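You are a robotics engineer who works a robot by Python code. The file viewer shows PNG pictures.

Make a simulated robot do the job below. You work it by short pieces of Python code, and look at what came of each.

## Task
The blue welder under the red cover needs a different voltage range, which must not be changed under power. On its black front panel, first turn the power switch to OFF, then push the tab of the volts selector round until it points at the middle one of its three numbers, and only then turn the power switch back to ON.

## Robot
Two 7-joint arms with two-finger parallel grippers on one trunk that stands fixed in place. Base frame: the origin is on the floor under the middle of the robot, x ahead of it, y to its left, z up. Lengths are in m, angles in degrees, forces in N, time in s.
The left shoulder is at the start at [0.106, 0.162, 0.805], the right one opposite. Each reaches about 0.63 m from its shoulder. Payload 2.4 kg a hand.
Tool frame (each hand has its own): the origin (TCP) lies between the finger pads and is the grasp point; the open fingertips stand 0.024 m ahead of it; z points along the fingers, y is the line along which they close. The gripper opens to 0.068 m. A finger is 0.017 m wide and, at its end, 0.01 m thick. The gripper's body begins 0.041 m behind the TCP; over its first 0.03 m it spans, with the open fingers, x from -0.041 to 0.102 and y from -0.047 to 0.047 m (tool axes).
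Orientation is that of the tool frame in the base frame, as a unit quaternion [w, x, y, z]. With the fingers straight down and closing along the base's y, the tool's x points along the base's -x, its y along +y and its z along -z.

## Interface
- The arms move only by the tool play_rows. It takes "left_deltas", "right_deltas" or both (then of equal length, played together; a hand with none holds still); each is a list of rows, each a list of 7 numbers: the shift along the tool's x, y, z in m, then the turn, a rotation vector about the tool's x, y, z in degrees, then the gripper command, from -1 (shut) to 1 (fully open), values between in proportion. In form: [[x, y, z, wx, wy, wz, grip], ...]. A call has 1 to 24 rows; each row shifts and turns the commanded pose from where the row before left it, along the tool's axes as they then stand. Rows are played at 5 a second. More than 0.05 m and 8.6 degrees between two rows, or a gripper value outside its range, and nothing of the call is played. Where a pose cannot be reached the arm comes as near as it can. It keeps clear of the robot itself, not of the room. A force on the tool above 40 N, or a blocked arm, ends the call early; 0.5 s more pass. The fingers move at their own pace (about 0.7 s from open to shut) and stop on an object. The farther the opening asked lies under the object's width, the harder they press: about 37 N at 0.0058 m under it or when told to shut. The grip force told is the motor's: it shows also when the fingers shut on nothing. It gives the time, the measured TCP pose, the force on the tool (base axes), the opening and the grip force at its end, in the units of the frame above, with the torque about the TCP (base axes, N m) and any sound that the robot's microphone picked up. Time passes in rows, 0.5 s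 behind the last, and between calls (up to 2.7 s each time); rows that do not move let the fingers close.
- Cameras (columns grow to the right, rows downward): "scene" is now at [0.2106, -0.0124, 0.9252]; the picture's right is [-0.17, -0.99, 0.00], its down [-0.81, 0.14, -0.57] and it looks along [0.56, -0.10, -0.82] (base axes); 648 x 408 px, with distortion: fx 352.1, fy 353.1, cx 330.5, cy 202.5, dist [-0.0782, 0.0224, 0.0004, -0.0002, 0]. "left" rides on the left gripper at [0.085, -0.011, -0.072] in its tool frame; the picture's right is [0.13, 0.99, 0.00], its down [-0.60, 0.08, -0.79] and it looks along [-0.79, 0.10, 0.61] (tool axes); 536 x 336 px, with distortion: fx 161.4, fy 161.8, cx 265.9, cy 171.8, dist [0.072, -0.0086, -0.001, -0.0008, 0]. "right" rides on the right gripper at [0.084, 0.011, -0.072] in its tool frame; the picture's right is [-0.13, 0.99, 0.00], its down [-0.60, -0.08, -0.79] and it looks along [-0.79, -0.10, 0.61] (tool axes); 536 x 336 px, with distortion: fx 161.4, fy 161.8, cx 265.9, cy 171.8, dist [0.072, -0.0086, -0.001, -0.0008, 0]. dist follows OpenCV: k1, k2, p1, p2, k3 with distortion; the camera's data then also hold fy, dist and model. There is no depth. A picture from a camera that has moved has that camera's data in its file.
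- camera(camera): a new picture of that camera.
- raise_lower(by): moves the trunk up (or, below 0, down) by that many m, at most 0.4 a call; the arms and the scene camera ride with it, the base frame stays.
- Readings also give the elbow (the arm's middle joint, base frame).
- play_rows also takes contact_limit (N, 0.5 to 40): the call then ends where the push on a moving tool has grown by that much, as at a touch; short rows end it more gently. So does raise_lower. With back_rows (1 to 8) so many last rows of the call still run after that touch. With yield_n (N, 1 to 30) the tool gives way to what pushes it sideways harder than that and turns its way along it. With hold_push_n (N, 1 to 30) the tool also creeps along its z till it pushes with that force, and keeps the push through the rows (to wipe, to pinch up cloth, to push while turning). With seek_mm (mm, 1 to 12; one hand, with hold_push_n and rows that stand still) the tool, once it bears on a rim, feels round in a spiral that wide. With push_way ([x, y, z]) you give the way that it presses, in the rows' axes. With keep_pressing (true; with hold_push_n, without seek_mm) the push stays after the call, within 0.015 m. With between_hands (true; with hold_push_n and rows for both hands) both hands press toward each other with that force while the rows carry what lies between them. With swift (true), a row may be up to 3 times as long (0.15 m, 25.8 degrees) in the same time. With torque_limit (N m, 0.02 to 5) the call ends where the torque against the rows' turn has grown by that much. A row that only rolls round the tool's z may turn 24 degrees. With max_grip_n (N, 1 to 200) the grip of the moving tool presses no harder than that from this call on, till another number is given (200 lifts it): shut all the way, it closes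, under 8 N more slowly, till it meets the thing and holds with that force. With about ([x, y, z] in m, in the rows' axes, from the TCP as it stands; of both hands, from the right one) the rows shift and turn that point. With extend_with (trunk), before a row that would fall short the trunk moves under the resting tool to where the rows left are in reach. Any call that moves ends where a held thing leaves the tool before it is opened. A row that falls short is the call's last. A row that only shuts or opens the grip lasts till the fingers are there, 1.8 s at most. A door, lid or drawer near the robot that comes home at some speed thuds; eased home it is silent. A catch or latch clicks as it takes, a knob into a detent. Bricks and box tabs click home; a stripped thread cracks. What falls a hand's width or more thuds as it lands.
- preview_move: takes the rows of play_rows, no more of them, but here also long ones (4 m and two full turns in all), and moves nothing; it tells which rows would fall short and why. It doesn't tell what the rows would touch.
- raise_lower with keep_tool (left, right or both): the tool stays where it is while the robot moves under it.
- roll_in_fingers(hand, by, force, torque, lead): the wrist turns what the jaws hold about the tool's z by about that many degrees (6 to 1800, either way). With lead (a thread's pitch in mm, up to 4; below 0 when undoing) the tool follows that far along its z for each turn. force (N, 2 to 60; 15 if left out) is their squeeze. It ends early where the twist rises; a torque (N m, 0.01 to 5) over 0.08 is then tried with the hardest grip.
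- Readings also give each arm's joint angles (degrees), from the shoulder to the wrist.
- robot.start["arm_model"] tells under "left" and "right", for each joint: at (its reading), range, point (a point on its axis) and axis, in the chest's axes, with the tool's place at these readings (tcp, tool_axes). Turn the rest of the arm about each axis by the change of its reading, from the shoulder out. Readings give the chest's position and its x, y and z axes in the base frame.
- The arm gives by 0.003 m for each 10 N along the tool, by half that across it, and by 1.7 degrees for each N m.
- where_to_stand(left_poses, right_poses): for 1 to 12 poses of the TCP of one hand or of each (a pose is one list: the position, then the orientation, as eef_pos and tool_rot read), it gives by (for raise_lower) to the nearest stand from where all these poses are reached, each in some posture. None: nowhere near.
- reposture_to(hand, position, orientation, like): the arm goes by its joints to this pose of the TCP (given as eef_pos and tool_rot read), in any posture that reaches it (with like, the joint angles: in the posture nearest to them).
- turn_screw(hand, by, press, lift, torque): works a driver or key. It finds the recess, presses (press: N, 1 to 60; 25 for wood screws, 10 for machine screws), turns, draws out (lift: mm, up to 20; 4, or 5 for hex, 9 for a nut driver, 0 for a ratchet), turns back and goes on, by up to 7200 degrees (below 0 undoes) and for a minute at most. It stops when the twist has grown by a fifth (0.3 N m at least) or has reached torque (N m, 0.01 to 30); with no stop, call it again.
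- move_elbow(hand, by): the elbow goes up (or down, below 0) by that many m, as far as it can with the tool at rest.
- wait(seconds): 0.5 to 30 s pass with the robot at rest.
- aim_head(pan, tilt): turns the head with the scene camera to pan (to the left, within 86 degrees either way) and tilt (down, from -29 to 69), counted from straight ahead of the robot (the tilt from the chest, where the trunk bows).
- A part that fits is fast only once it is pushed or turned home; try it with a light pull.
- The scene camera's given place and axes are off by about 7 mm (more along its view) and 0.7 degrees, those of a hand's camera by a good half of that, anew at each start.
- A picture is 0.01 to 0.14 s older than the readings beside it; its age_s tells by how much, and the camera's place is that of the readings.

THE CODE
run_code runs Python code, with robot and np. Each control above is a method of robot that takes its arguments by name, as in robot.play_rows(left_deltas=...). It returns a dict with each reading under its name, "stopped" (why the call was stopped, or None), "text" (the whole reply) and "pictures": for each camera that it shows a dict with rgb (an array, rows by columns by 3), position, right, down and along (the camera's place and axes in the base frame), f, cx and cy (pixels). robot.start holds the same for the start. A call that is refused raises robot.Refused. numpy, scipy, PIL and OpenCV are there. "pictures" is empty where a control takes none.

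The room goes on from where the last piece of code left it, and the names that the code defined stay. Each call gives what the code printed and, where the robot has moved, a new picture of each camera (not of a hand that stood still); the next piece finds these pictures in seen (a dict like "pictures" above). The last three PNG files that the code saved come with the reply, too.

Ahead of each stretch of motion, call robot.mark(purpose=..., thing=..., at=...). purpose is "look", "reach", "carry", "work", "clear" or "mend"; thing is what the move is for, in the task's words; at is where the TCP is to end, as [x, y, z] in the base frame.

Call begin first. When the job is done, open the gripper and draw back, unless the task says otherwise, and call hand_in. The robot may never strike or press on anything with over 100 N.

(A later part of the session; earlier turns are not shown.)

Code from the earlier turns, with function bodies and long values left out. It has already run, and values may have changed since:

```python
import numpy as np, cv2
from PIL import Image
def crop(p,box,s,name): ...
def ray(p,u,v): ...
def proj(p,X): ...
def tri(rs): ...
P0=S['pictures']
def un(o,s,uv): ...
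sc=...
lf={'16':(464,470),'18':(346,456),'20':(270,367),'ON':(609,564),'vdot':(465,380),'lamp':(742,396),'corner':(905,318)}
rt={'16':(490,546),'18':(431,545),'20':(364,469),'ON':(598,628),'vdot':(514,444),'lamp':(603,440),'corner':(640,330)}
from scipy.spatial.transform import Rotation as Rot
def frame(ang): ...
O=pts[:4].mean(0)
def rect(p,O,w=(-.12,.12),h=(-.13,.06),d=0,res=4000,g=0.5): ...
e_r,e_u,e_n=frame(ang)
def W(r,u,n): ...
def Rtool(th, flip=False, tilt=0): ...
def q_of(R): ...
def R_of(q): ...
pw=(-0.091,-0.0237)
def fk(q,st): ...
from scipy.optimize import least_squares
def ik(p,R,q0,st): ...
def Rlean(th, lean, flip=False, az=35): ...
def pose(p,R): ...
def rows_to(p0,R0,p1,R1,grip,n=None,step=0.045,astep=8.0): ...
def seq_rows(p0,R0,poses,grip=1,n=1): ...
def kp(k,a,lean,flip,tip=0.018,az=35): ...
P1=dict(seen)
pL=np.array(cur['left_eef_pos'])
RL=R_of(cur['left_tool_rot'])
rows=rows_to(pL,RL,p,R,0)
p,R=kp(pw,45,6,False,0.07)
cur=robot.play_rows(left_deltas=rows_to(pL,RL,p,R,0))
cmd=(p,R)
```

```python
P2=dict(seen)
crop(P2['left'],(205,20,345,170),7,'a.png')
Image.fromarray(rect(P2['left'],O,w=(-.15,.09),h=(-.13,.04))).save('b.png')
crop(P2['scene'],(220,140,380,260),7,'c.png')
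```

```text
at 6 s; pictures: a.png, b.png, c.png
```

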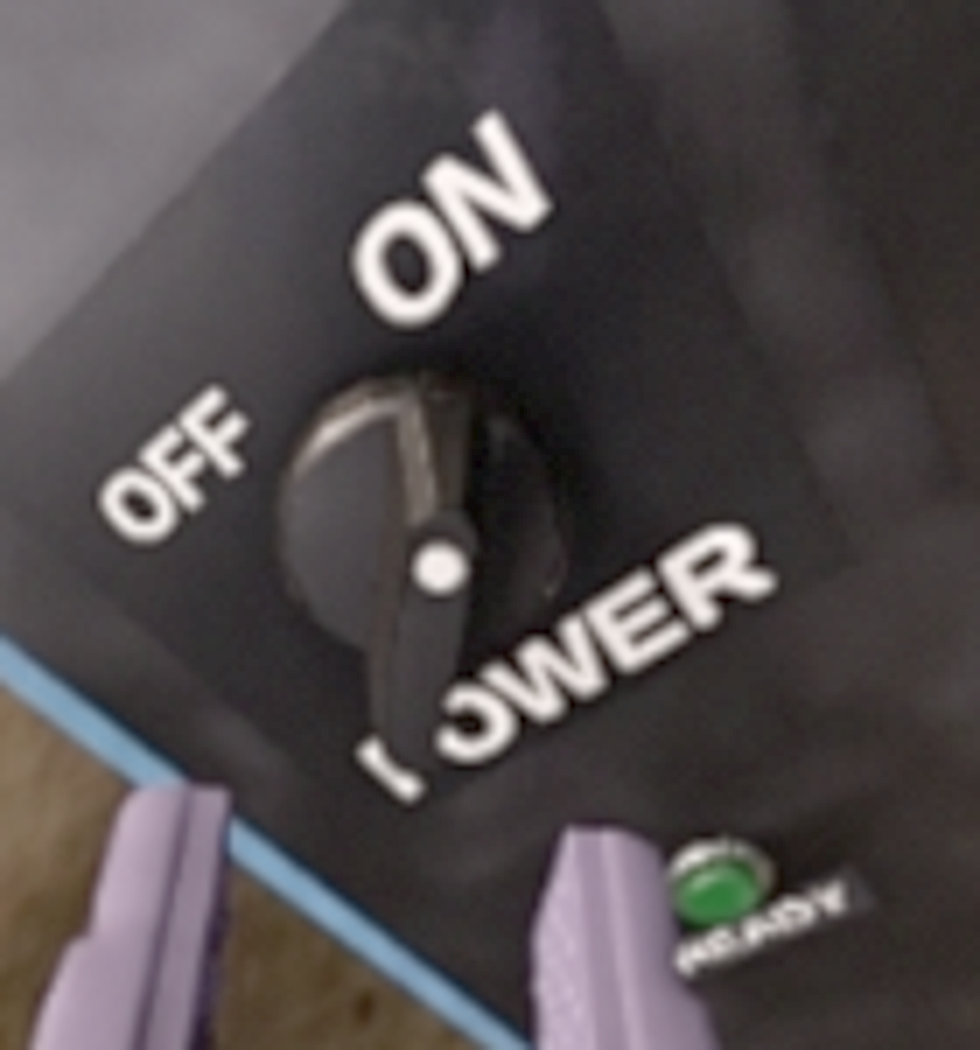

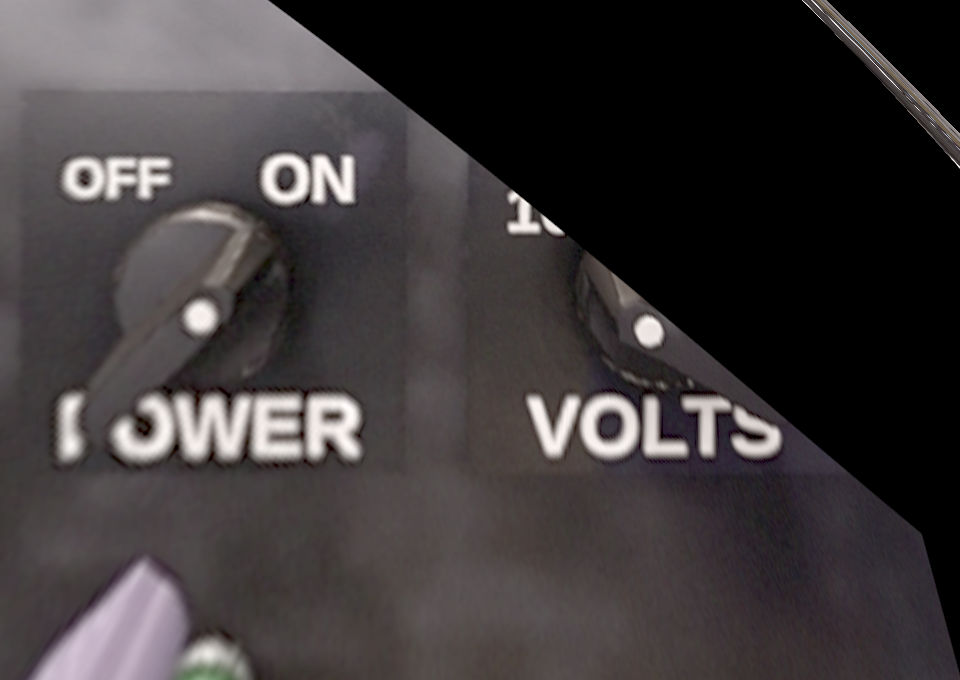

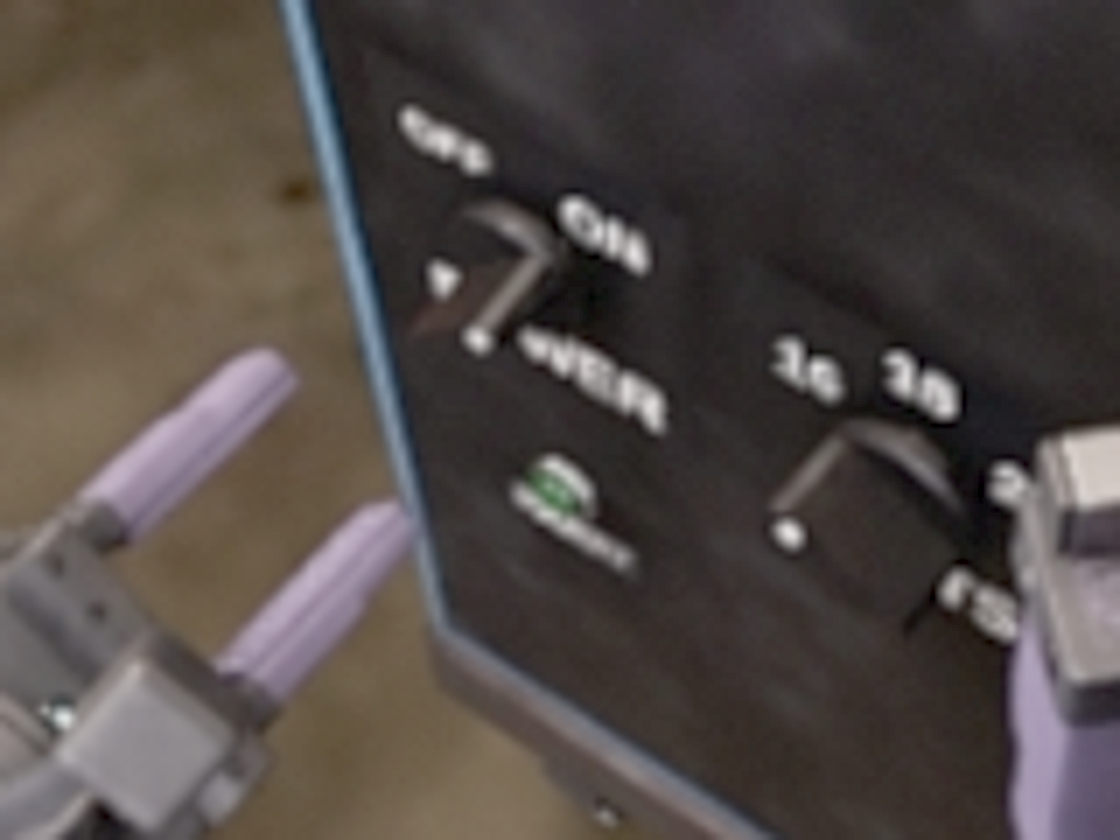

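```python
st2=cur
def tool_pt(st,x): return np.array(st['left_eef_pos'])+R_of(st['left_tool_rot'])@np.array(x)
for x in (0.0085,0.005,0):
    print(x,[((proj(P2['left'],tool_pt(st2,[x,y,0.024]))[0]+.5-np.array([205,20]))*7).round(0) for y in (-0.0169,0.0169)])
    print(x,[((proj(P2['scene'],tool_pt(st2,[x,y,0.024]))[0]+.5-np.array([220,140]))*7).round(0) for y in (-0.0169,0.0169)])
from scipy import ndimage as ndi
def blob(p,guess,half,d=0,show=None):
    res=4000
    g=np.array(guess,float)
    for it in range(3):
        w=(g[0]-half[0],g[0]+half[0]);h=(g[1]-half[1],g[1]+half[1])
        im=rect(p,O,w,h,d,res,1.0).astype(float).min(2)
        lo=np.percentile(im,20);hi=im.max();m=np.clip(im-(lo+0.35*(hi-lo)),0,0.3*(hi-lo))
        cy,cx=ndi.center_of_mass(m);g=np.array([w[0]+cx/res,h[1]-cy/res])
    return g,proj(p,W(g[0],g[1],d))[0]
views={'s0':P0['scene'],'s1':P1['scene'],'s2':P2['scene'],'l0':P0['left'],'l1':P1['left'],'l2':P2['left'],'r0':P0['right'],'r1':P1['right']}
lab={'OFF':((-.119,-.003),(.019,.010)),'ON':((-.068,-.002),(.018,.011)),'16':((-.008,-.008),(.014,.011)),'18':((.02,.009),(.014,.011)),'20':((.049,-.008),(.014,.011))}
vis={'OFF':['s0','s1','s2','l2'],'ON':['s0','s1','s2','l0','l1','l2','r1'],'16':['s0','s1','s2','l0','l1','r0','r1'],'18':['s0','s1','s2','l0','l1','r0','r1'],'20':['l0','l1','r0','r1']}
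obs=[]
for k in lab:
    for v in vis[k]:
        g,uv=blob(views[v],*lab[k]);obs.append((k,v,uv));print(k,v,g.round(4),uv.round(1))
```

```text
0.0085 [array([269., 762.]), array([586., 796.])]
0.0085 [array([294., 369.]), array([388., 486.])]
0.005 [array([269., 789.]), array([578., 821.])]
0.005 [array([286., 371.]), array([381., 488.])]
0 [array([268., 825.]), array([568., 855.])]
0 [array([276., 375.]), array([369., 490.])]
OFF s0 [-0.1149 -0.0065] [284.4 165.7]
OFF s1 [-0.1156 -0.007 ] [283.  159.7]
OFF s2 [-0.1155 -0.0071] [282.8 159.7]
OFF l2 [-0.1216 -0.004 ] [228.9  87.2]
ON s0 [-0.0656 -0.0051] [306.9 178.7]
ON s1 [-0.066  -0.0055] [306.6 173.1]
ON s2 [-0.0665 -0.0058] [306.1 173. ]
ON l0 [-0.0629 -0.0001] [171.1 163.6]
ON l1 [-0.0647 -0.0019] [167.4 171.4]
ON l2 [-0.0726 -0.0046] [268.3  52.3]
ON r1 [-0.0567  0.0063] [306.2 166.4]
16 s0 [-0.0089 -0.0115] [334.6 197.6]
16 s1 [-0.0094 -0.0117] [335.6 192.7]
16 s2 [-0.0097 -0.0115] [335.2 192.4]
16 l0 [-0.0062 -0.0078] [146.7 147.5]
16 l1 [-0.0081 -0.0096] [141.7 155.6]
16 r0 [-0.0053 -0.0018] [289.4 147.5]
16 r1 [-0.0023  0.0001] [290.2 154.8]
18 s0 [0.0199 0.0072] [349.8 199.7]
18 s1 [0.0195 0.0067] [351.6 194.7]
18 s2 [0.0197 0.0066] [351.5 194.8]
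18 l0 [0.0224 0.0102] [126.9 145.3]
18 l1 [0.0207 0.0082] [120.3 153.9]
18 r0 [0.0236 0.0161] [280.9 147.3]
18 r1 [0.0258 0.0171] [281.6 155. ]
20 l0 [ 0.0499 -0.0069] [114.5 130.8]
20 l1 [ 0.0483 -0.009 ] [107.2 139. ]
20 r0 [ 0.0512 -0.0005] [271.4 136.4]
20 r1 [0.0531 0.0011] [271.8 143.8]
at 6 s; pictures: none, as the robot has not moved
```

```python
def adj(p,e):
    R=np.array([p['right'],p['down'],p['along']]).T
    R2=R@Rot.from_rotvec(e[3:6]).as_matrix()
    q=dict(p);q['position']=np.array(p['position'])+R@e[:3];q['right'],q['down'],q['along']=R2.T
    return q
def bright(p,uv,rad=3):
    im=p['rgb'].astype(float).min(2);u,v=uv
    for it in range(3):
        x0,y0=int(round(u))-rad,int(round(v))-rad
        w=im[y0:y0+2*rad+1,x0:x0+2*rad+1];m=np.clip(w-(w.min()+0.4*(w.max()-w.min())),0,None)
        cy,cx=ndi.center_of_mass(m);u,v=x0+cx,y0+cy
    return np.array([u,v])
dots=[('pdot','s0',un((250,130),6,sc['pdot']),2),('vdot','s0',un((250,130),6,sc['vdot']),2),
('pdot','s2',un((220,140),7,(479,340)),2),('vdot','s2',un((220,140),7,(789,533)),2),
('pdot','l2',un((205,20),7,(440,567)),5),('vdot','l2',(399,11),8),('vdot','l0',un((70,70),6,lf['vdot']),1),('vdot','r0',un((220,70),7,rt['vdot']),2)]
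obs2=obs+[(k,v,bright(views[v],uv,r)) for k,v,uv,r in dots]
obs2+=[('corner','s0',np.array(un((250,130),6,sc['corner']))),('corner','l0',np.array(un((70,70),6,lf['corner']))),('corner','r0',np.array(un((220,70),7,rt['corner']))),
 ('cornerR','s0',np.array(un((0,0),2,(806,615)))),('cornerR','l0',np.array(un((0,0),2,(232,65))))]
obs2+=[('lamp','s0',np.array(un((250,130),6,(300,500)))),('lamp','l2',np.array(un((205,20),7,(715,890)))),('lamp','s2',np.array(un((220,140),7,(552,490))))]
fing=[('l2',st2,-1,un((205,20),7,(230,790))),('l2',st2,1,un((205,20),7,(565,828))),('s2',st2,-1,None)]
names=['OFF','ON','16','18','20','pdot','vdot','corner','cornerR','lamp']
init={'OFF':(-.118,-.003,0),'ON':(-.068,-.002,0),'16':(-.008,-.008,0),'18':(.02,.009,0),'20':(.049,-.008,0),'pdot':(-.085,-.018,.03),'vdot':(.009,-.018,.03),'corner':(-.159,-.277,0),'cornerR':(.164,-.28,0),'lamp':(-.084,-.118,0.003)}
def BA(obs2,views,fing,names,init):
    vn=list(views)
    def unpack(x):
        E={'s':x[0:6],'l':x[6:12],'r':x[12:18]};pl=x[18:21];ft=x[21:23]
        X=dict(zip(names,x[23:23+3*len(names)].reshape(-1,3)));V=dict(zip(vn,x[23+3*len(names):].reshape(-1,6)))
        return E,pl,ft,X,V
    def f(x):
        E,pl,ft,X,V=unpack(x);res=[]
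        cams={v:adj(views[v],E[v[0]]+V[v]) for v in vn}
        for k,v,uv in obs2:
            s=1.2 if k in('corner','cornerR','lamp') else 0.4
            res+=list((proj(cams[v],W(*X[k]))[0]-uv)/s)
        for v,st,sg,uv in fing:
            if uv is None: continue
            res+=list((proj(cams[v],tool_pt(st,[ft[0],sg*(0.0169+ft[1]),0.024]))[0]-np.array(uv))/0.7)
        res+=[(ft[0]-0.007)/0.002,ft[1]/0.001]
        res+=list(E['s'][:3]/0.005)+list(E['s'][3:]/0.008)
        for c in 'lr':res+=list(E[c][:3]/0.003)+list(E[c][3:]/0.005)
        for v in vn:res+=list(V[v][:3]/0.0006)+list(V[v][3:]/0.002)
        for k in names:
            if k in('OFF','ON','16','18','20','corner','cornerR'):
                res.append((X[k][2]-pl[0]-pl[1]*X[k][0]-pl[2]*X[k][1])/(0.003 if 'corner' in k else 0.0002))
        res+=[pl[2]/0.01,(X['16'][1]-X['20'][1])/0.0005,(X['ON'][1]-X['OFF'][1])/0.0005,(X['pdot'][2]-X['vdot'][2]-pl[1]*(X['pdot'][0]-X['vdot'][0]))/0.001]
        return np.array(res)
    x0=np.r_[np.zeros(21),0.007,0,np.array([init[k] for k in names]).ravel(),np.zeros(6*len(vn))]
    s=least_squares(f,x0,x_scale=0.001,loss='soft_l1');print('cost',s.cost,len(s.fun))
    return unpack(s.x)
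E,pl,ft,X,V=BA(obs2,views,fing,names,init)
print({k:v.round(4) for k,v in E.items()},pl,ft)
for k in X:print(k,X[k].round(4))
c2=adj(P2['left'],E['l']+V['l2'])
n0=pl[0]+pl[1]*-0.09
Image.fromarray(np.hstack([rect(c2,O,w=(-.135,-.055),h=(-.07,.01),d=d,res=6000) for d in (n0,n0+0.008,X['pdot'][2])])).save('a.png')
```

```text
cost 10.158653482709681 173
{'s': array([ 0.0006, -0.0014, -0.0008,  0.0001, -0.0056,  0.0042]), 'l': array([ 0.0026, -0.0025,  0.0027, -0.0011,  0.0055, -0.0055]), 'r': array([ 0.0035, -0.0031, -0.0014,  0.0017,  0.0029,  0.0001])} [-0.00134915 -0.01405883  0.00760546] [0.00701318 0.00064612]
OFF [-0.1181 -0.0056  0.0003]
ON [-0.07   -0.0059 -0.0004]
16 [-0.0132 -0.0136 -0.0012]
18 [ 0.0159  0.0042 -0.0015]
20 [ 0.0438 -0.0135 -0.0021]
pdot [-0.0835 -0.0218  0.0314]
vdot [ 0.0041 -0.0244  0.0302]
corner [-0.1652 -0.2814 -0.0017]
cornerR [ 0.156  -0.2788 -0.0075]
lamp [-0.0942 -0.1284  0.0041]
at 6 s; pictures: a.png
```

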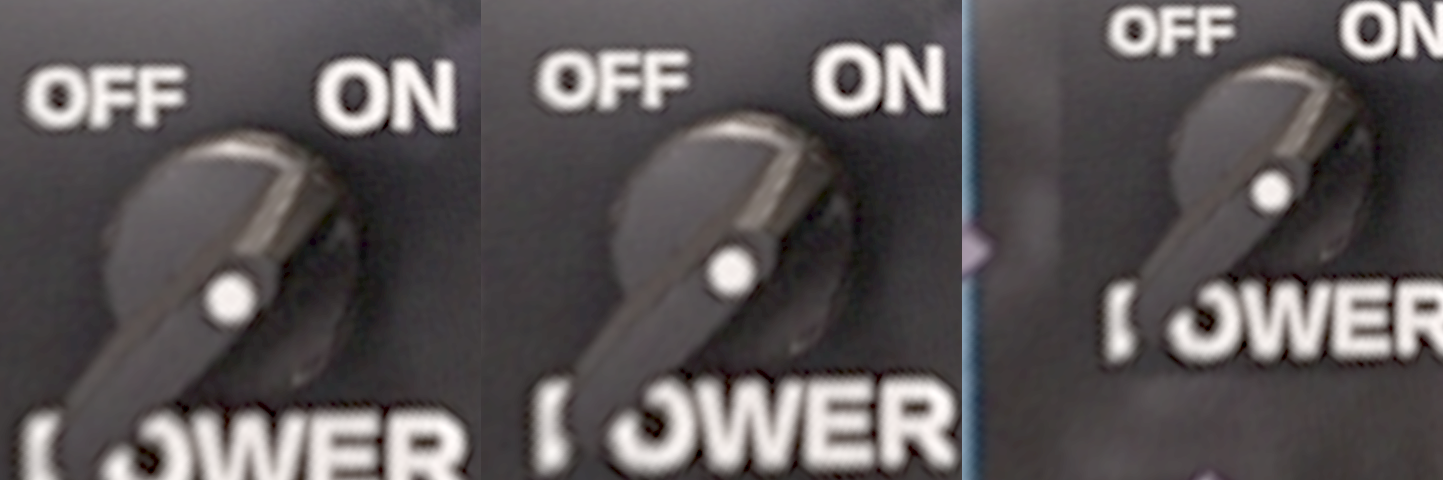

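```python
# refined panel frame
Oold=O.copy()
PW=W(-0.094,-0.031,0.0); VO=W(0.0157,-0.031,-0.0017)
ang=np.radians(44.0)+0.012; 
old=(e_r.copy(),e_n.copy()); e_r,e_u,e_n=frame(ang)
print('check',(VO-PW)@e_n)
if abs((VO-PW)@e_n)>0.001:
    ang=np.radians(44.0)-0.012; e_r,e_u,e_n=frame(ang); print('check',(VO-PW)@e_n)
def gp(C,a,lean,out=0.0):
    R=Rlean(a,lean);return C+(0.024+out)*e_n-0.017*R[:,2],R
for lean in (5,6,7,8):
    ps=[gp(PW,a,lean) for a in (45,15,-15,-48)]
    print(lean,robot.preview_move(left_deltas=seq_rows(*cmd,ps))['text'][:120])
```

```text
check -0.00038350919484127997
5 every row is in reach
6 every row is in reach
7 every row is in reach
8 every row is in reach
at 6 s; pictures: scene
```

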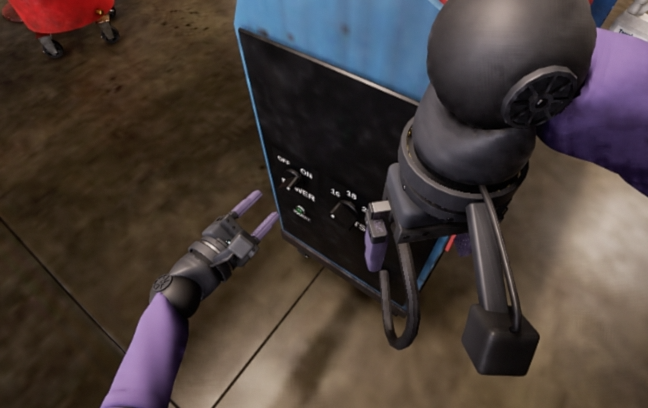

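```python
LEAN=6.5
def gcmd(w): return 2*w/0.068-1
a=gp(PW,45,LEAN,0.022);b=gp(PW,45,LEAN)
rows=rows_to(*cmd,*a,gcmd(0.024),n=2)+rows_to(*a,*b,gcmd(0.024),n=2)
robot.mark(purpose='reach',thing='power switch',at=[float(x) for x in b[0]])
cur=robot.play_rows(left_deltas=rows,contact_limit=8)
print(cur['text']);cmd=b;print(b[0],np.round(q_of(b[1]),3))
```

```text
time_s: 9.6
left_eef_pos: [0.5645, 0.0134, 0.4426]
left_tool_rot: [-0.022, 0.538, -0.509, 0.671]
left_wrist_force: [0.1, -0.3, -0.1]
left_torque: [0.04, 0.01, 0.02]
left_finger_gap: 0.0242
left_finger_force: 0.0
left_joint angles: [52.5, -3.1, -7.1, 32.6, 118.9, -39.3, 6.4]
left_elbow: [0.256, 0.1464, 0.5868]
right_eef_pos: [0.3376, -0.1094, 0.6563]
right_tool_rot: [-0.001, 0.0, 1.0, -0.002]
right_wrist_force: [0.2, -0.1, 0.4]
right_torque: [0.0, 0.03, 0.0]
right_finger_gap: 0.068
right_finger_force: 0.1
right_joint angles: [92.9, 42.0, -55.1, 133.7, 93.6, -115.5, 88.0]
right_elbow: [0.301, -0.3055, 0.7285]
left joints allow a turn about the tool's z of: [180.0, -180.0]
trunk travel left (down, up): [0.0, 0.85]
chest position: [0.0987, -0.0014, 0.7862]
chest axes: [[0.9207, 0.0003, -0.3903], [0.0, 1.0, 0.0007], [0.3903, -0.0007, 0.9207]]
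head pan, tilt: [-9.6, 55.2]
[0.56490218 0.01318537 0.44289869] [-0.021  0.537 -0.508  0.673]
at 10 s; pictures: scene, left
```

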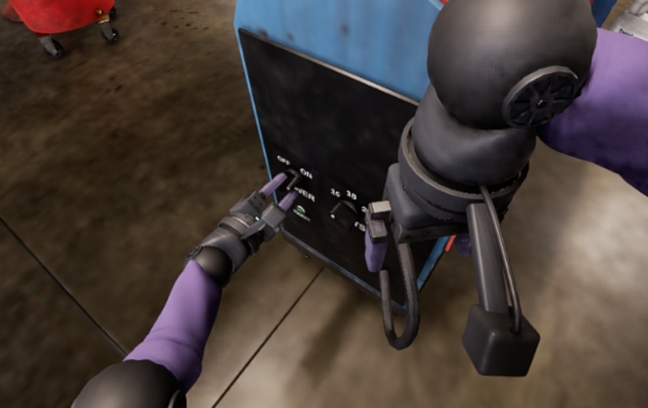

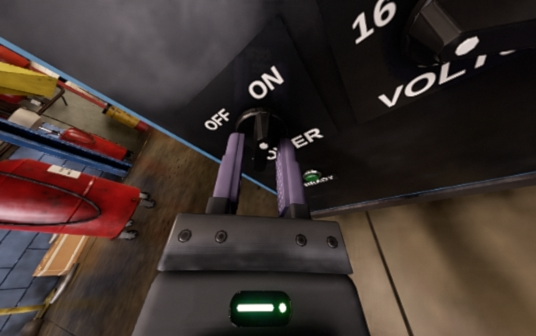

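```python
P3=dict(seen);st3=cur
c3=adj(P3['left'],E['l'])
def overlay(p,c,box,s,pts,name):
    im=Image.fromarray(p['rgb']).crop(box);im=im.resize((im.width*s,im.height*s),Image.BICUBIC)
    a=((np.array(im)/255.)**0.55*255).astype(np.uint8).copy()
    for X_,col in pts:
        uv=(proj(c,X_)[0]+.5-np.array(box[:2]))*s
        cv2.circle(a,(int(uv[0]),int(uv[1])),3,col,-1)
    Image.fromarray(a).save(name)
def knobpts(C,th):
    t=np.radians(th);d=np.cos(t)*e_u+np.sin(t)*e_r
    L=[(C+0.031*e_n+0.014*d,(255,0,0))]+[(C+0.031*e_n+k*d,(255,255,0)) for k in (-0.02,0,0.02)]
    L+=[(C+0.008*e_n+0.02*(np.cos(a)*e_u+np.sin(a)*e_r),(0,255,255)) for a in np.linspace(0,6.28,25)]
    return L
overlay(P3['left'],c3,(195,55,335,215),7,knobpts(PW,45)+[(tool_pt(st3,[0.007,y,z]),(0,255,0)) for y in(-0.0127,0,0.0127) for z in (0.024,0.01)],'a.png')
crop(P3['scene'],(240,140,340,230),10,'b.png')
```

```text
at 10 s; pictures: a.png, b.png
```

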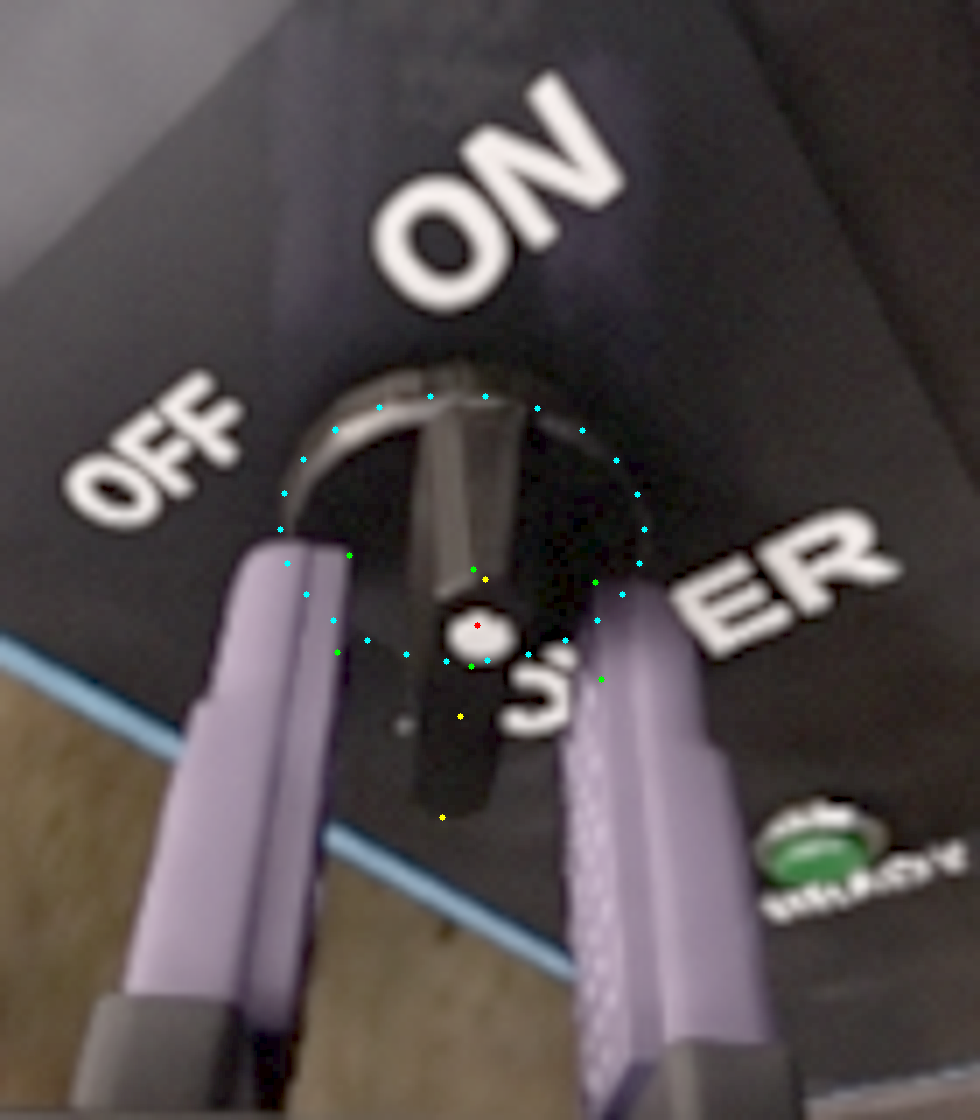

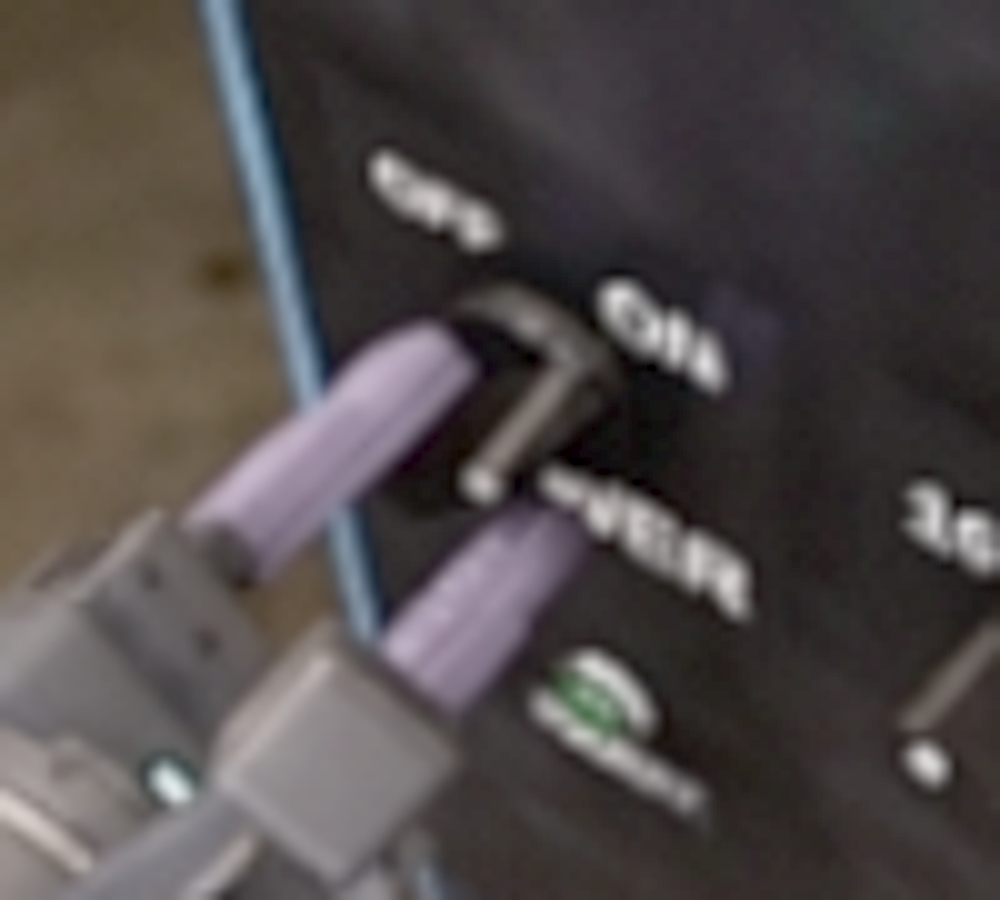

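```python
robot.mark(purpose='work',thing='power switch',at=[float(x) for x in cmd[0]])
cur=robot.play_rows(left_deltas=[[0,0,0,0,0,0,-1]],max_grip_n=20)
def brief(r): print({k:r[k] for k in r if k.startswith('left') or k in('stopped','time_s') or 'sound' in k or 'heard' in k})
print(cur['text'])
if cur['stopped'] is None and 0.004<cur['left_finger_gap']<0.014 and np.linalg.norm(cur['left_wrist_force'])<12:
    cur=robot.play_rows(left_deltas=[[0,0,0,0,0,-9,-1]]*10,torque_limit=0.8)
    print(cur['text'])
```

```text
time_s: 10.7
left_eef_pos: [0.5644, 0.0139, 0.442]
left_tool_rot: [-0.022, 0.536, -0.508, 0.674]
left_wrist_force: [2.0, 0.9, 0.2]
left_mean force: [0.34, 0.64, -0.23]
left_torque: [0.01, 0.02, -0.01]
left_finger_gap: 0.0112
left_finger_force: 17.5
left_joint angles: [53.0, -3.3, -6.3, 31.1, 119.5, -40.3, 5.0]
left_elbow: [0.254, 0.1441, 0.5879]
right_eef_pos: [0.3377, -0.1094, 0.6563]
right_tool_rot: [-0.001, 0.0, 1.0, -0.002]
right_wrist_force: [-0.3, 0.2, 0.3]
right_mean force: [0.1, -0.11, 0.07]
right_torque: [-0.02, -0.01, 0.0]
right_finger_gap: 0.068
right_finger_force: 0.1
right_joint angles: [92.9, 42.0, -55.1, 133.8, 93.7, -115.5, 88.1]
right_elbow: [0.2948, -0.306, 0.7296]
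left joints allow a turn about the tool's z of: [180.0, -180.0]
trunk travel left (down, up): [0.0, 0.85]
chest position: [0.0997, -0.0006, 0.7871]
chest axes: [[0.9205, 0.0003, -0.3907], [0.0, 1.0, 0.0007], [0.3907, -0.0006, 0.9205]]
head pan, tilt: [-9.6, 55.2]
time_s: 13.1
left_eef_pos: [0.5654, 0.013, 0.4412]
left_tool_rot: [0.462, 0.739, 0.018, 0.49]
left_wrist_force: [-0.7, 1.1, -4.7]
left_torque: [0.07, 0.09, -0.26]
left_finger_gap: 0.0114
left_finger_force: 18.9
left_joint angles: [52.6, -1.3, -13.3, 33.0, 126.0, -38.2, 95.1]
left_elbow: [0.2535, 0.149, 0.5827]
right_eef_pos: [0.3378, -0.1093, 0.6563]
right_tool_rot: [-0.001, 0.0, 1.0, -0.002]
right_wrist_force: [-0.5, -0.5, -0.3]
right_torque: [0.0, 0.02, -0.02]
right_finger_gap: 0.068
right_finger_force: 0.0
right_joint angles: [93.0, 42.0, -55.0, 134.0, 93.8, -115.5, 88.3]
right_elbow: [0.2948, -0.306, 0.7296]
left joints allow a turn about the tool's z of: [270.0, -80.0]
trunk travel left (down, up): [0.0, 0.85]
chest position: [0.1025, -0.0009, 0.7862]
chest axes: [[0.92, 0.0003, -0.3919], [-0.0001, 1.0, 0.0005], [0.3919, -0.0005, 0.92]]
head pan, tilt: [-9.6, 55.2]
heard: click
at 13 s; pictures: scene, left
```

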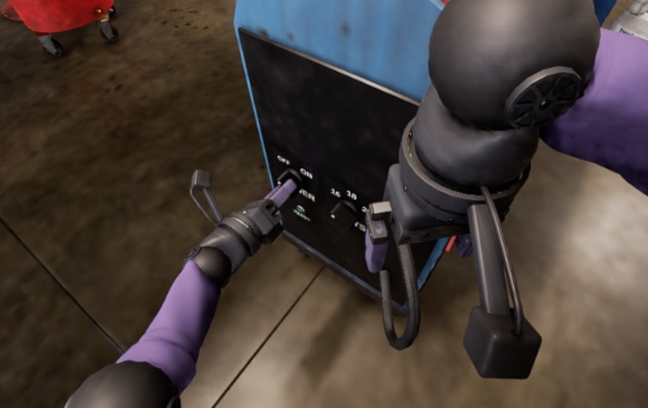

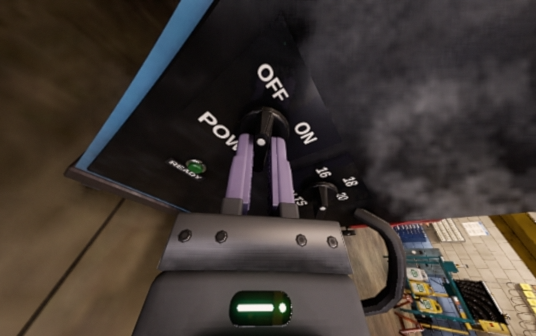

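```python
P4=dict(seen);st4=cur
c4=adj(P4['left'],E['l'])
overlay(P4['left'],c4,(160,55,380,225),5,knobpts(PW,-45)+knobpts(VO,-60),'a.png')
cmd=gp(PW,-45,LEAN)
print(cmd[0],np.round(q_of(cmd[1]),3))
def hit(c,uv,C,n):
    o,d=ray(c,*uv);t=((C+n*e_n-o)@e_n)/(d@e_n);Y=o+t*d-C
    return np.round([Y@e_r,Y@e_u],4),round(float(np.degrees(np.arctan2(Y@e_r,Y@e_u))),1)
print(hit(c4,bright(P4['left'],(261,142),5),PW,0.031),hit(c3,bright(P3['left'],(263,145),6),PW,0.031))
print('vdot',hit(c3,bright(P3['left'],(467,46),12),VO,0.031),hit(c4,bright(P4['left'],(321,208),3),VO,0.031))
Image.fromarray(rect(c3,VO,w=(-.06,.06),h=(-.06,.05),res=6000,d=0)).save('b.png')
Image.fromarray(rect(c4,VO,w=(-.06,.06),h=(-.06,.05),res=6000,d=0)).save('c.png')
```

```text
[0.56490218 0.01318537 0.44289869] [0.461 0.739 0.021 0.491]
(array([-0.0099,  0.0087]), -48.8) (array([0.0092, 0.0082]), 48.0)
vdot (array([-0.0138,  0.0056]), -67.9) (array([-0.0148,  0.0062]), -67.3)
at 13 s; pictures: a.png, b.png, c.png
```

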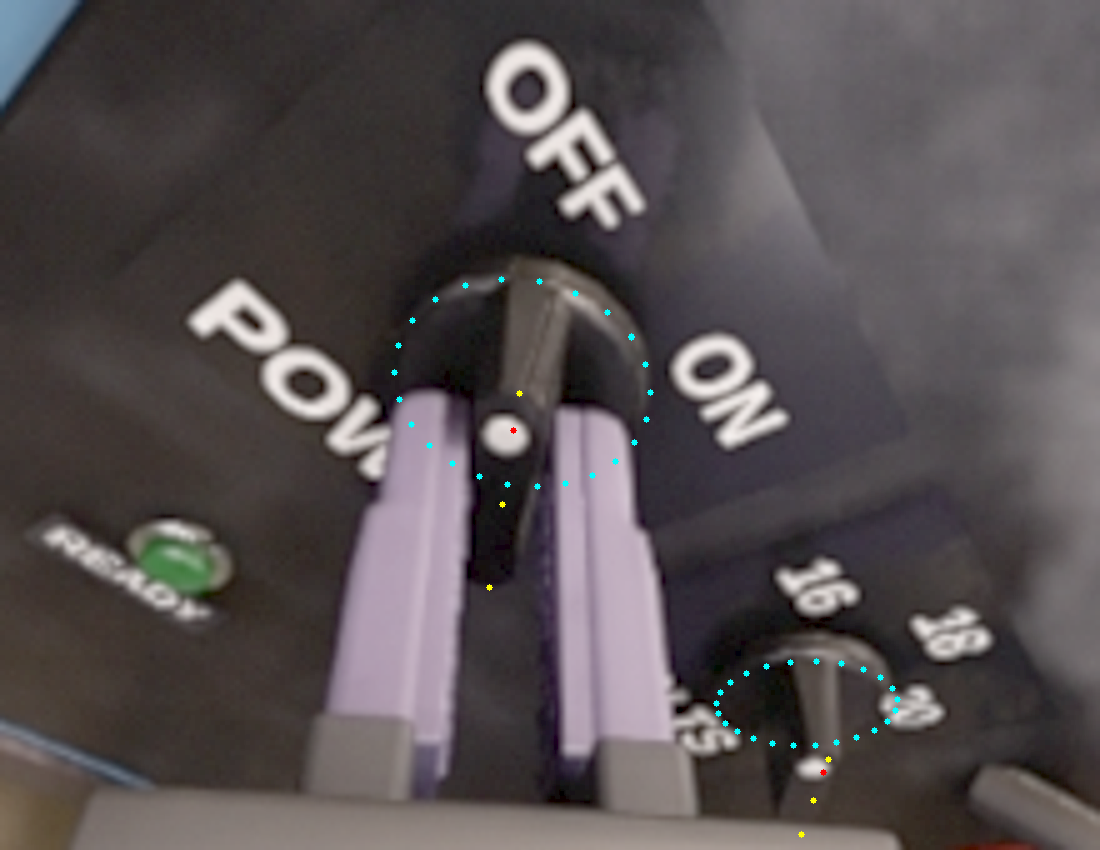

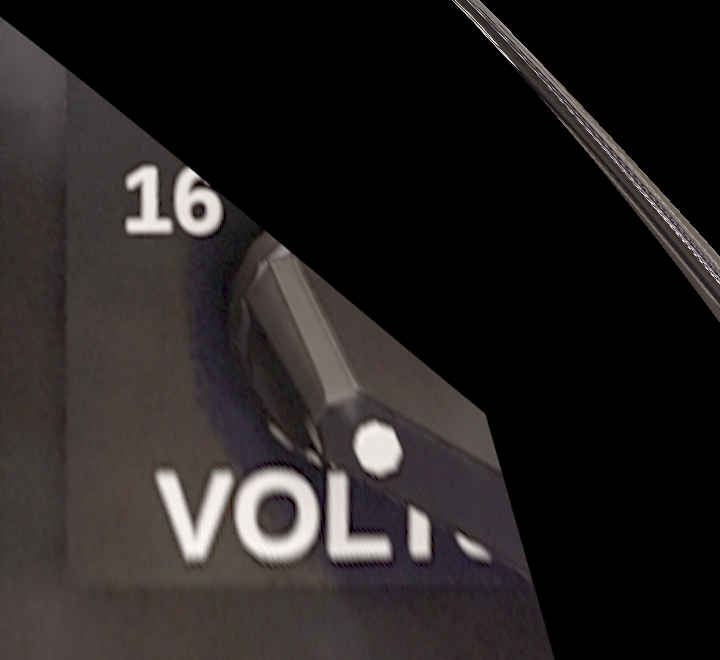

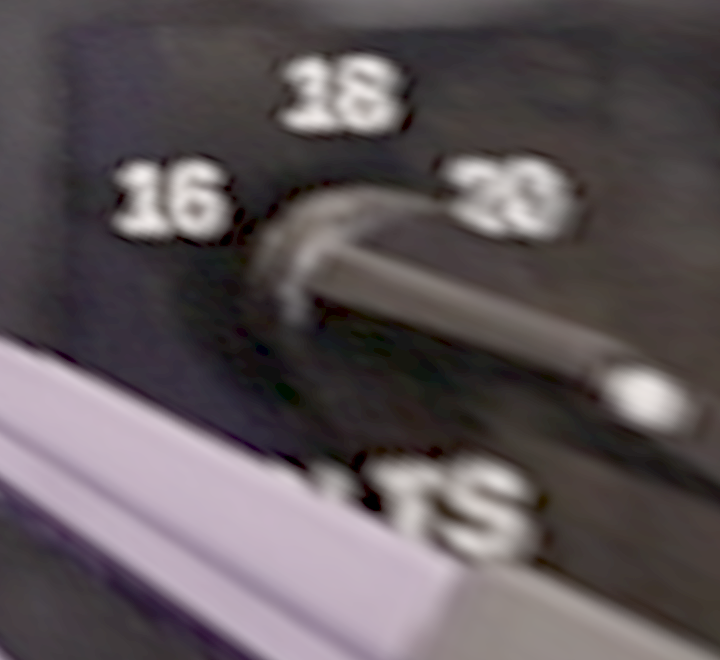

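```python
VO=VO-0.0024*e_r-0.0005*e_u; PW=PW-0.0003*e_r-0.0007*e_u
cs=adj(P0['scene'],E['s']);cl=adj(P0['left'],E['l']);cr=adj(P0['right'],E['r'])
polyR=np.array([(507,257),(503,220),(497,170),(492,120),(490,70),(498,40)])/2
def dense(P): return np.vstack([np.linspace(a,b,20) for a,b in zip(P[:-1],P[1:])])
for uv in [(160,226),(115,218),(75,180),(40,125),(20,60),(20,10)]:
    r1=ray(cl,uv[0]/2,uv[1]/2)
    best=min((tri([r1,ray(cr,*w)]) for w in dense(polyR)),key=lambda t:t[1][0])
    print(uv,[round(float((best[0]-VO)@e),3) for e in (e_r,e_u,e_n)],best[1])
G=gcmd(0.026)
def path(p0,R0,wps):
    rows=[]
    for (p,R),g,n in wps:
        rows+=rows_to(p0,R0,p,R,g,n=n);p0,R0=p,R
    return rows
def mid(A,B,t,out=0):
    return A[0]*(1-t)+B[0]*t+out*e_n, A[1]@Rot.from_rotvec(t*Rot.from_matrix(A[1].T@B[1]).as_rotvec()).as_matrix()
A=gp(PW,-45,LEAN,0.026);B=gp(VO,-60,0,0.026)
wps=[(cmd,G,1),(gp(PW,-45,LEAN,0.010),G,1),(A,G,1),(mid(A,B,0.18,0.008),G,1),(mid(A,B,0.5,0.011),G,1),(mid(A,B,0.82,0.008),G,1),(B,G,1)]
rows=path(*cmd,wps);print(np.round(rows,3))
print(robot.preview_move(left_deltas=rows+seq_rows(*B,[gp(VO,a,0) for a in (-60,-30,0)]))['text'])
```

```text
(160, 226) [0.079, 0.019, -0.002] [0.0003, 0.0003]
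(115, 218) [0.094, 0.048, 0.022] [0.0003, 0.0003]
(75, 180) [0.114, 0.052, 0.046] [0.0001, 0.0001]
(40, 125) [0.135, 0.045, 0.069] [0.0003, 0.0003]
(20, 60) [0.153, 0.026, 0.089] [0.0004, 0.0004]
(20, 10) [0.165, 0.006, 0.103] [0.0001, 0.0001]
[[ 0.000e+00  0.000e+00  0.000e+00  0.000e+00  0.000e+00  0.000e+00
  -2.350e-01]
 [-0.000e+00 -2.000e-03 -1.000e-02  0.000e+00  0.000e+00  0.000e+00
  -2.350e-01]
 [-0.000e+00 -2.000e-03 -1.600e-02  0.000e+00  0.000e+00  0.000e+00
  -2.350e-01]
 [-1.400e-02  1.200e-02 -9.000e-03 -1.172e+00  5.100e-02 -2.697e+00
  -2.350e-01]
 [-2.600e-02  2.200e-02 -5.000e-03 -2.084e+00  9.100e-02 -4.795e+00
  -2.350e-01]
 [-2.700e-02  2.100e-02  2.000e-03 -2.084e+00  9.100e-02 -4.795e+00
  -2.350e-01]
 [-1.600e-02  1.000e-02  8.000e-03 -1.172e+00  5.100e-02 -2.697e+00
  -2.350e-01]]
every row is in reach
at 13 s; pictures: scene
```

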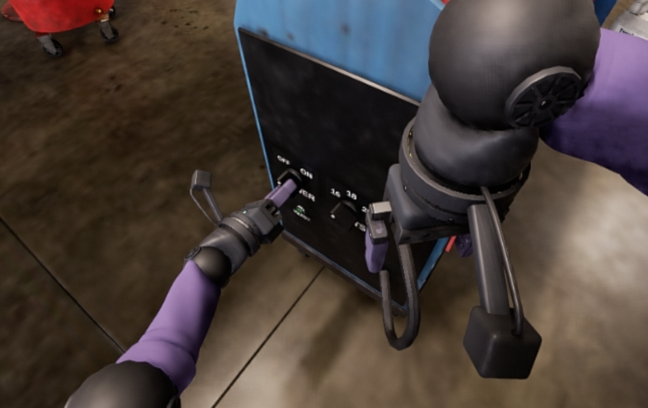

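```python
robot.mark(purpose='clear',thing='power switch',at=[float(x) for x in A[0]])
cur=robot.play_rows(left_deltas=rows[:3]);print(cur['stopped'],cur['left_wrist_force'],cur['left_finger_gap'],cur.get('heard'))
assert cur['stopped'] is None
D=gp(VO,-60,0)
r2=rows[3:]+path(*B,[(gp(VO,-60,0,0.015),G,1),(gp(VO,-60,0,0.006),G,1),(D,G,1)])
robot.mark(purpose='reach',thing='volts selector',at=[float(x) for x in D[0]])
cur=robot.play_rows(left_deltas=r2);print(cur['text']);cmd=D;print(D[0],np.round(q_of(D[1]),3))
```

```text
None [-0.4, -0.4, -0.5] 0.0263 None
time_s: 18.2
left_eef_pos: [0.4896, -0.0622, 0.4401]
left_tool_rot: [0.561, 0.702, 0.088, 0.43]
left_wrist_force: [-0.3, 0.5, -1.2]
left_torque: [-0.02, 0.02, 0.0]
left_finger_gap: 0.0263
left_finger_force: 0.0
left_joint angles: [35.4, -7.9, -16.7, 51.9, 125.9, -34.3, 104.3]
left_elbow: [0.1907, 0.1247, 0.5569]
right_eef_pos: [0.3376, -0.1096, 0.6563]
right_tool_rot: [-0.001, 0.0, 1.0, -0.001]
right_wrist_force: [0.3, 0.0, 0.9]
right_torque: [0.02, -0.03, 0.01]
right_finger_gap: 0.068
right_finger_force: 0.0
right_joint angles: [92.9, 42.0, -55.2, 133.6, 93.6, -115.4, 87.9]
right_elbow: [0.2978, -0.3064, 0.7298]
left joints allow a turn about the tool's z of: [280.0, -80.0]
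trunk travel left (down, up): [0.0, 0.849]
chest position: [0.1, -0.0004, 0.7869]
chest axes: [[0.9209, 0.0004, -0.3898], [0.0, 1.0, 0.0011], [0.3898, -0.001, 0.9209]]
head pan, tilt: [-9.6, 55.2]
[ 0.48958572 -0.06169981  0.44082227] [0.562 0.701 0.09  0.429]
at 18 s; pictures: scene, left
```

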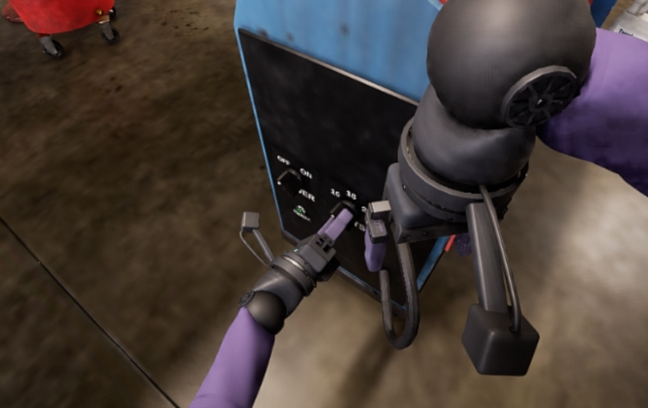

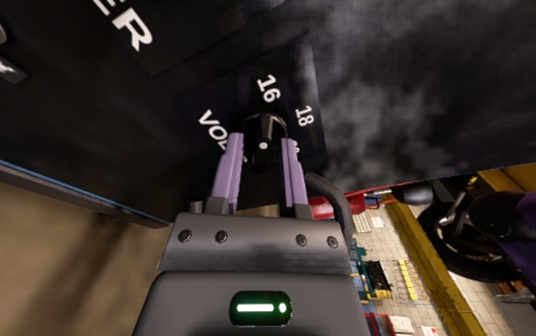

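```python
P5=dict(seen);st5=cur
c5=adj(P5['left'],E['l'])
overlay(P5['left'],c5,(185,60,335,215),6,knobpts(VO,-60),'a.png')
cs5=adj(P5['scene'],E['s'])
overlay(P5['scene'],cs5,(260,145,380,235),9,knobpts(PW,-45)[:4],'b.png')
print(hit(c5,bright(P5['left'],(263,145),6),VO,0.031))
```

```text
(array([-0.0091,  0.0054]), -59.4)
at 18 s; pictures: a.png, b.png
```

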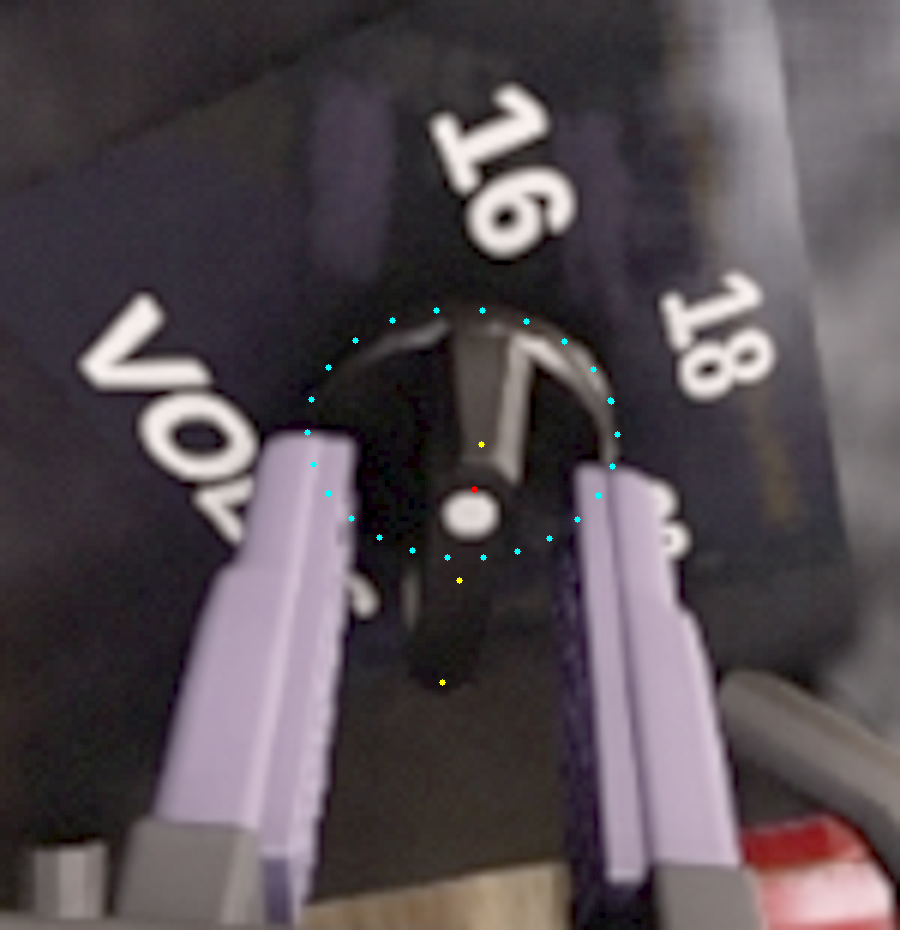

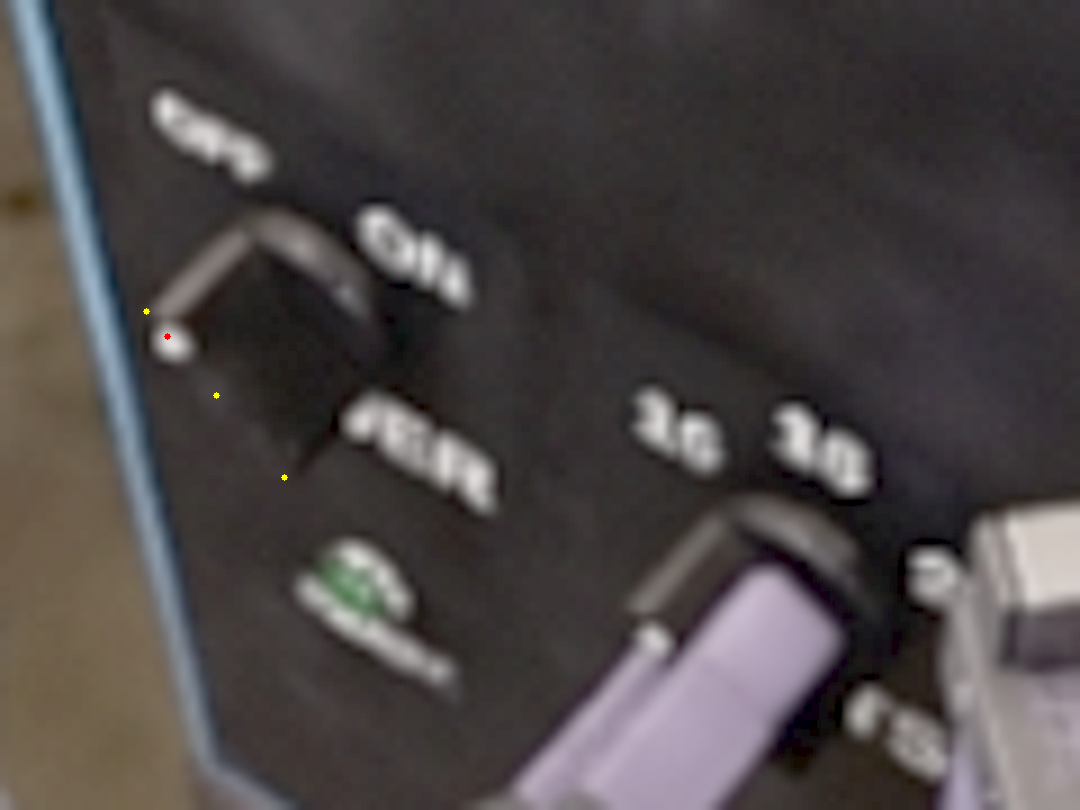

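```python
robot.mark(purpose='work',thing='volts selector',at=[float(x) for x in cmd[0]])
cur=robot.play_rows(left_deltas=[[-0.001,0,0,0,0,0,-1]],max_grip_n=20)
cmd=(cmd[0]-0.001*cmd[1][:,0],cmd[1])
brief(cur)
if cur['stopped'] is None and 0.004<cur['left_finger_gap']<0.014 and np.linalg.norm(cur['left_wrist_force'])<12:
    cur=robot.play_rows(left_deltas=[[0,0,0,0,0,7.5,-1]]*8,torque_limit=0.7)
    print(cur['text'])
```

```text
{'stopped': None, 'time_s': 19.7, 'left_eef_pos': [0.4898, -0.063, 0.4396], 'left_tool_rot': [0.563, 0.701, 0.089, 0.429], 'left_wrist_force': [-1.8, -1.6, 2.3], 'left_torque': [-0.11, -0.09, 0.03], 'left_finger_gap': 0.0114, 'left_finger_force': 17.3, 'left_joint angles': [35.4, -7.9, -16.5, 51.6, 126.0, -34.8, 104.1], 'left_elbow': [0.1907, 0.1247, 0.5569], "left joints allow a turn about the tool's z of": [280.0, -80.0]}
time_s: 21.6
left_eef_pos: [0.4876, -0.064, 0.4417]
left_tool_rot: [0.274, 0.65, -0.274, 0.654]
left_wrist_force: [-2.9, -6.9, 5.9]
left_torque: [-0.04, 0.0, -0.23]
left_finger_gap: 0.0114
left_finger_force: 18.2
left_joint angles: [34.5, -11.9, -8.0, 51.5, 114.9, -38.9, 47.5]
left_elbow: [0.1854, 0.1109, 0.5567]
right_eef_pos: [0.3375, -0.1098, 0.6563]
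right_tool_rot: [-0.001, 0.0, 1.0, -0.001]
right_wrist_force: [0.0, 0.9, 0.3]
right_torque: [0.01, 0.01, 0.0]
right_finger_gap: 0.068
right_finger_force: 0.0
right_joint angles: [92.9, 41.8, -55.3, 133.4, 93.5, -115.5, 87.8]
right_elbow: [0.3004, -0.3049, 0.727]
left joints allow a turn about the tool's z of: [220.0, -140.0]
trunk travel left (down, up): [0.0, 0.849]
chest position: [0.0993, -0.0017, 0.7884]
chest axes: [[0.9213, 0.0005, -0.3889], [0.0002, 1.0, 0.0019], [0.3889, -0.0018, 0.9213]]
head pan, tilt: [-9.6, 55.2]
heard: click
at 22 s; pictures: scene, left
```

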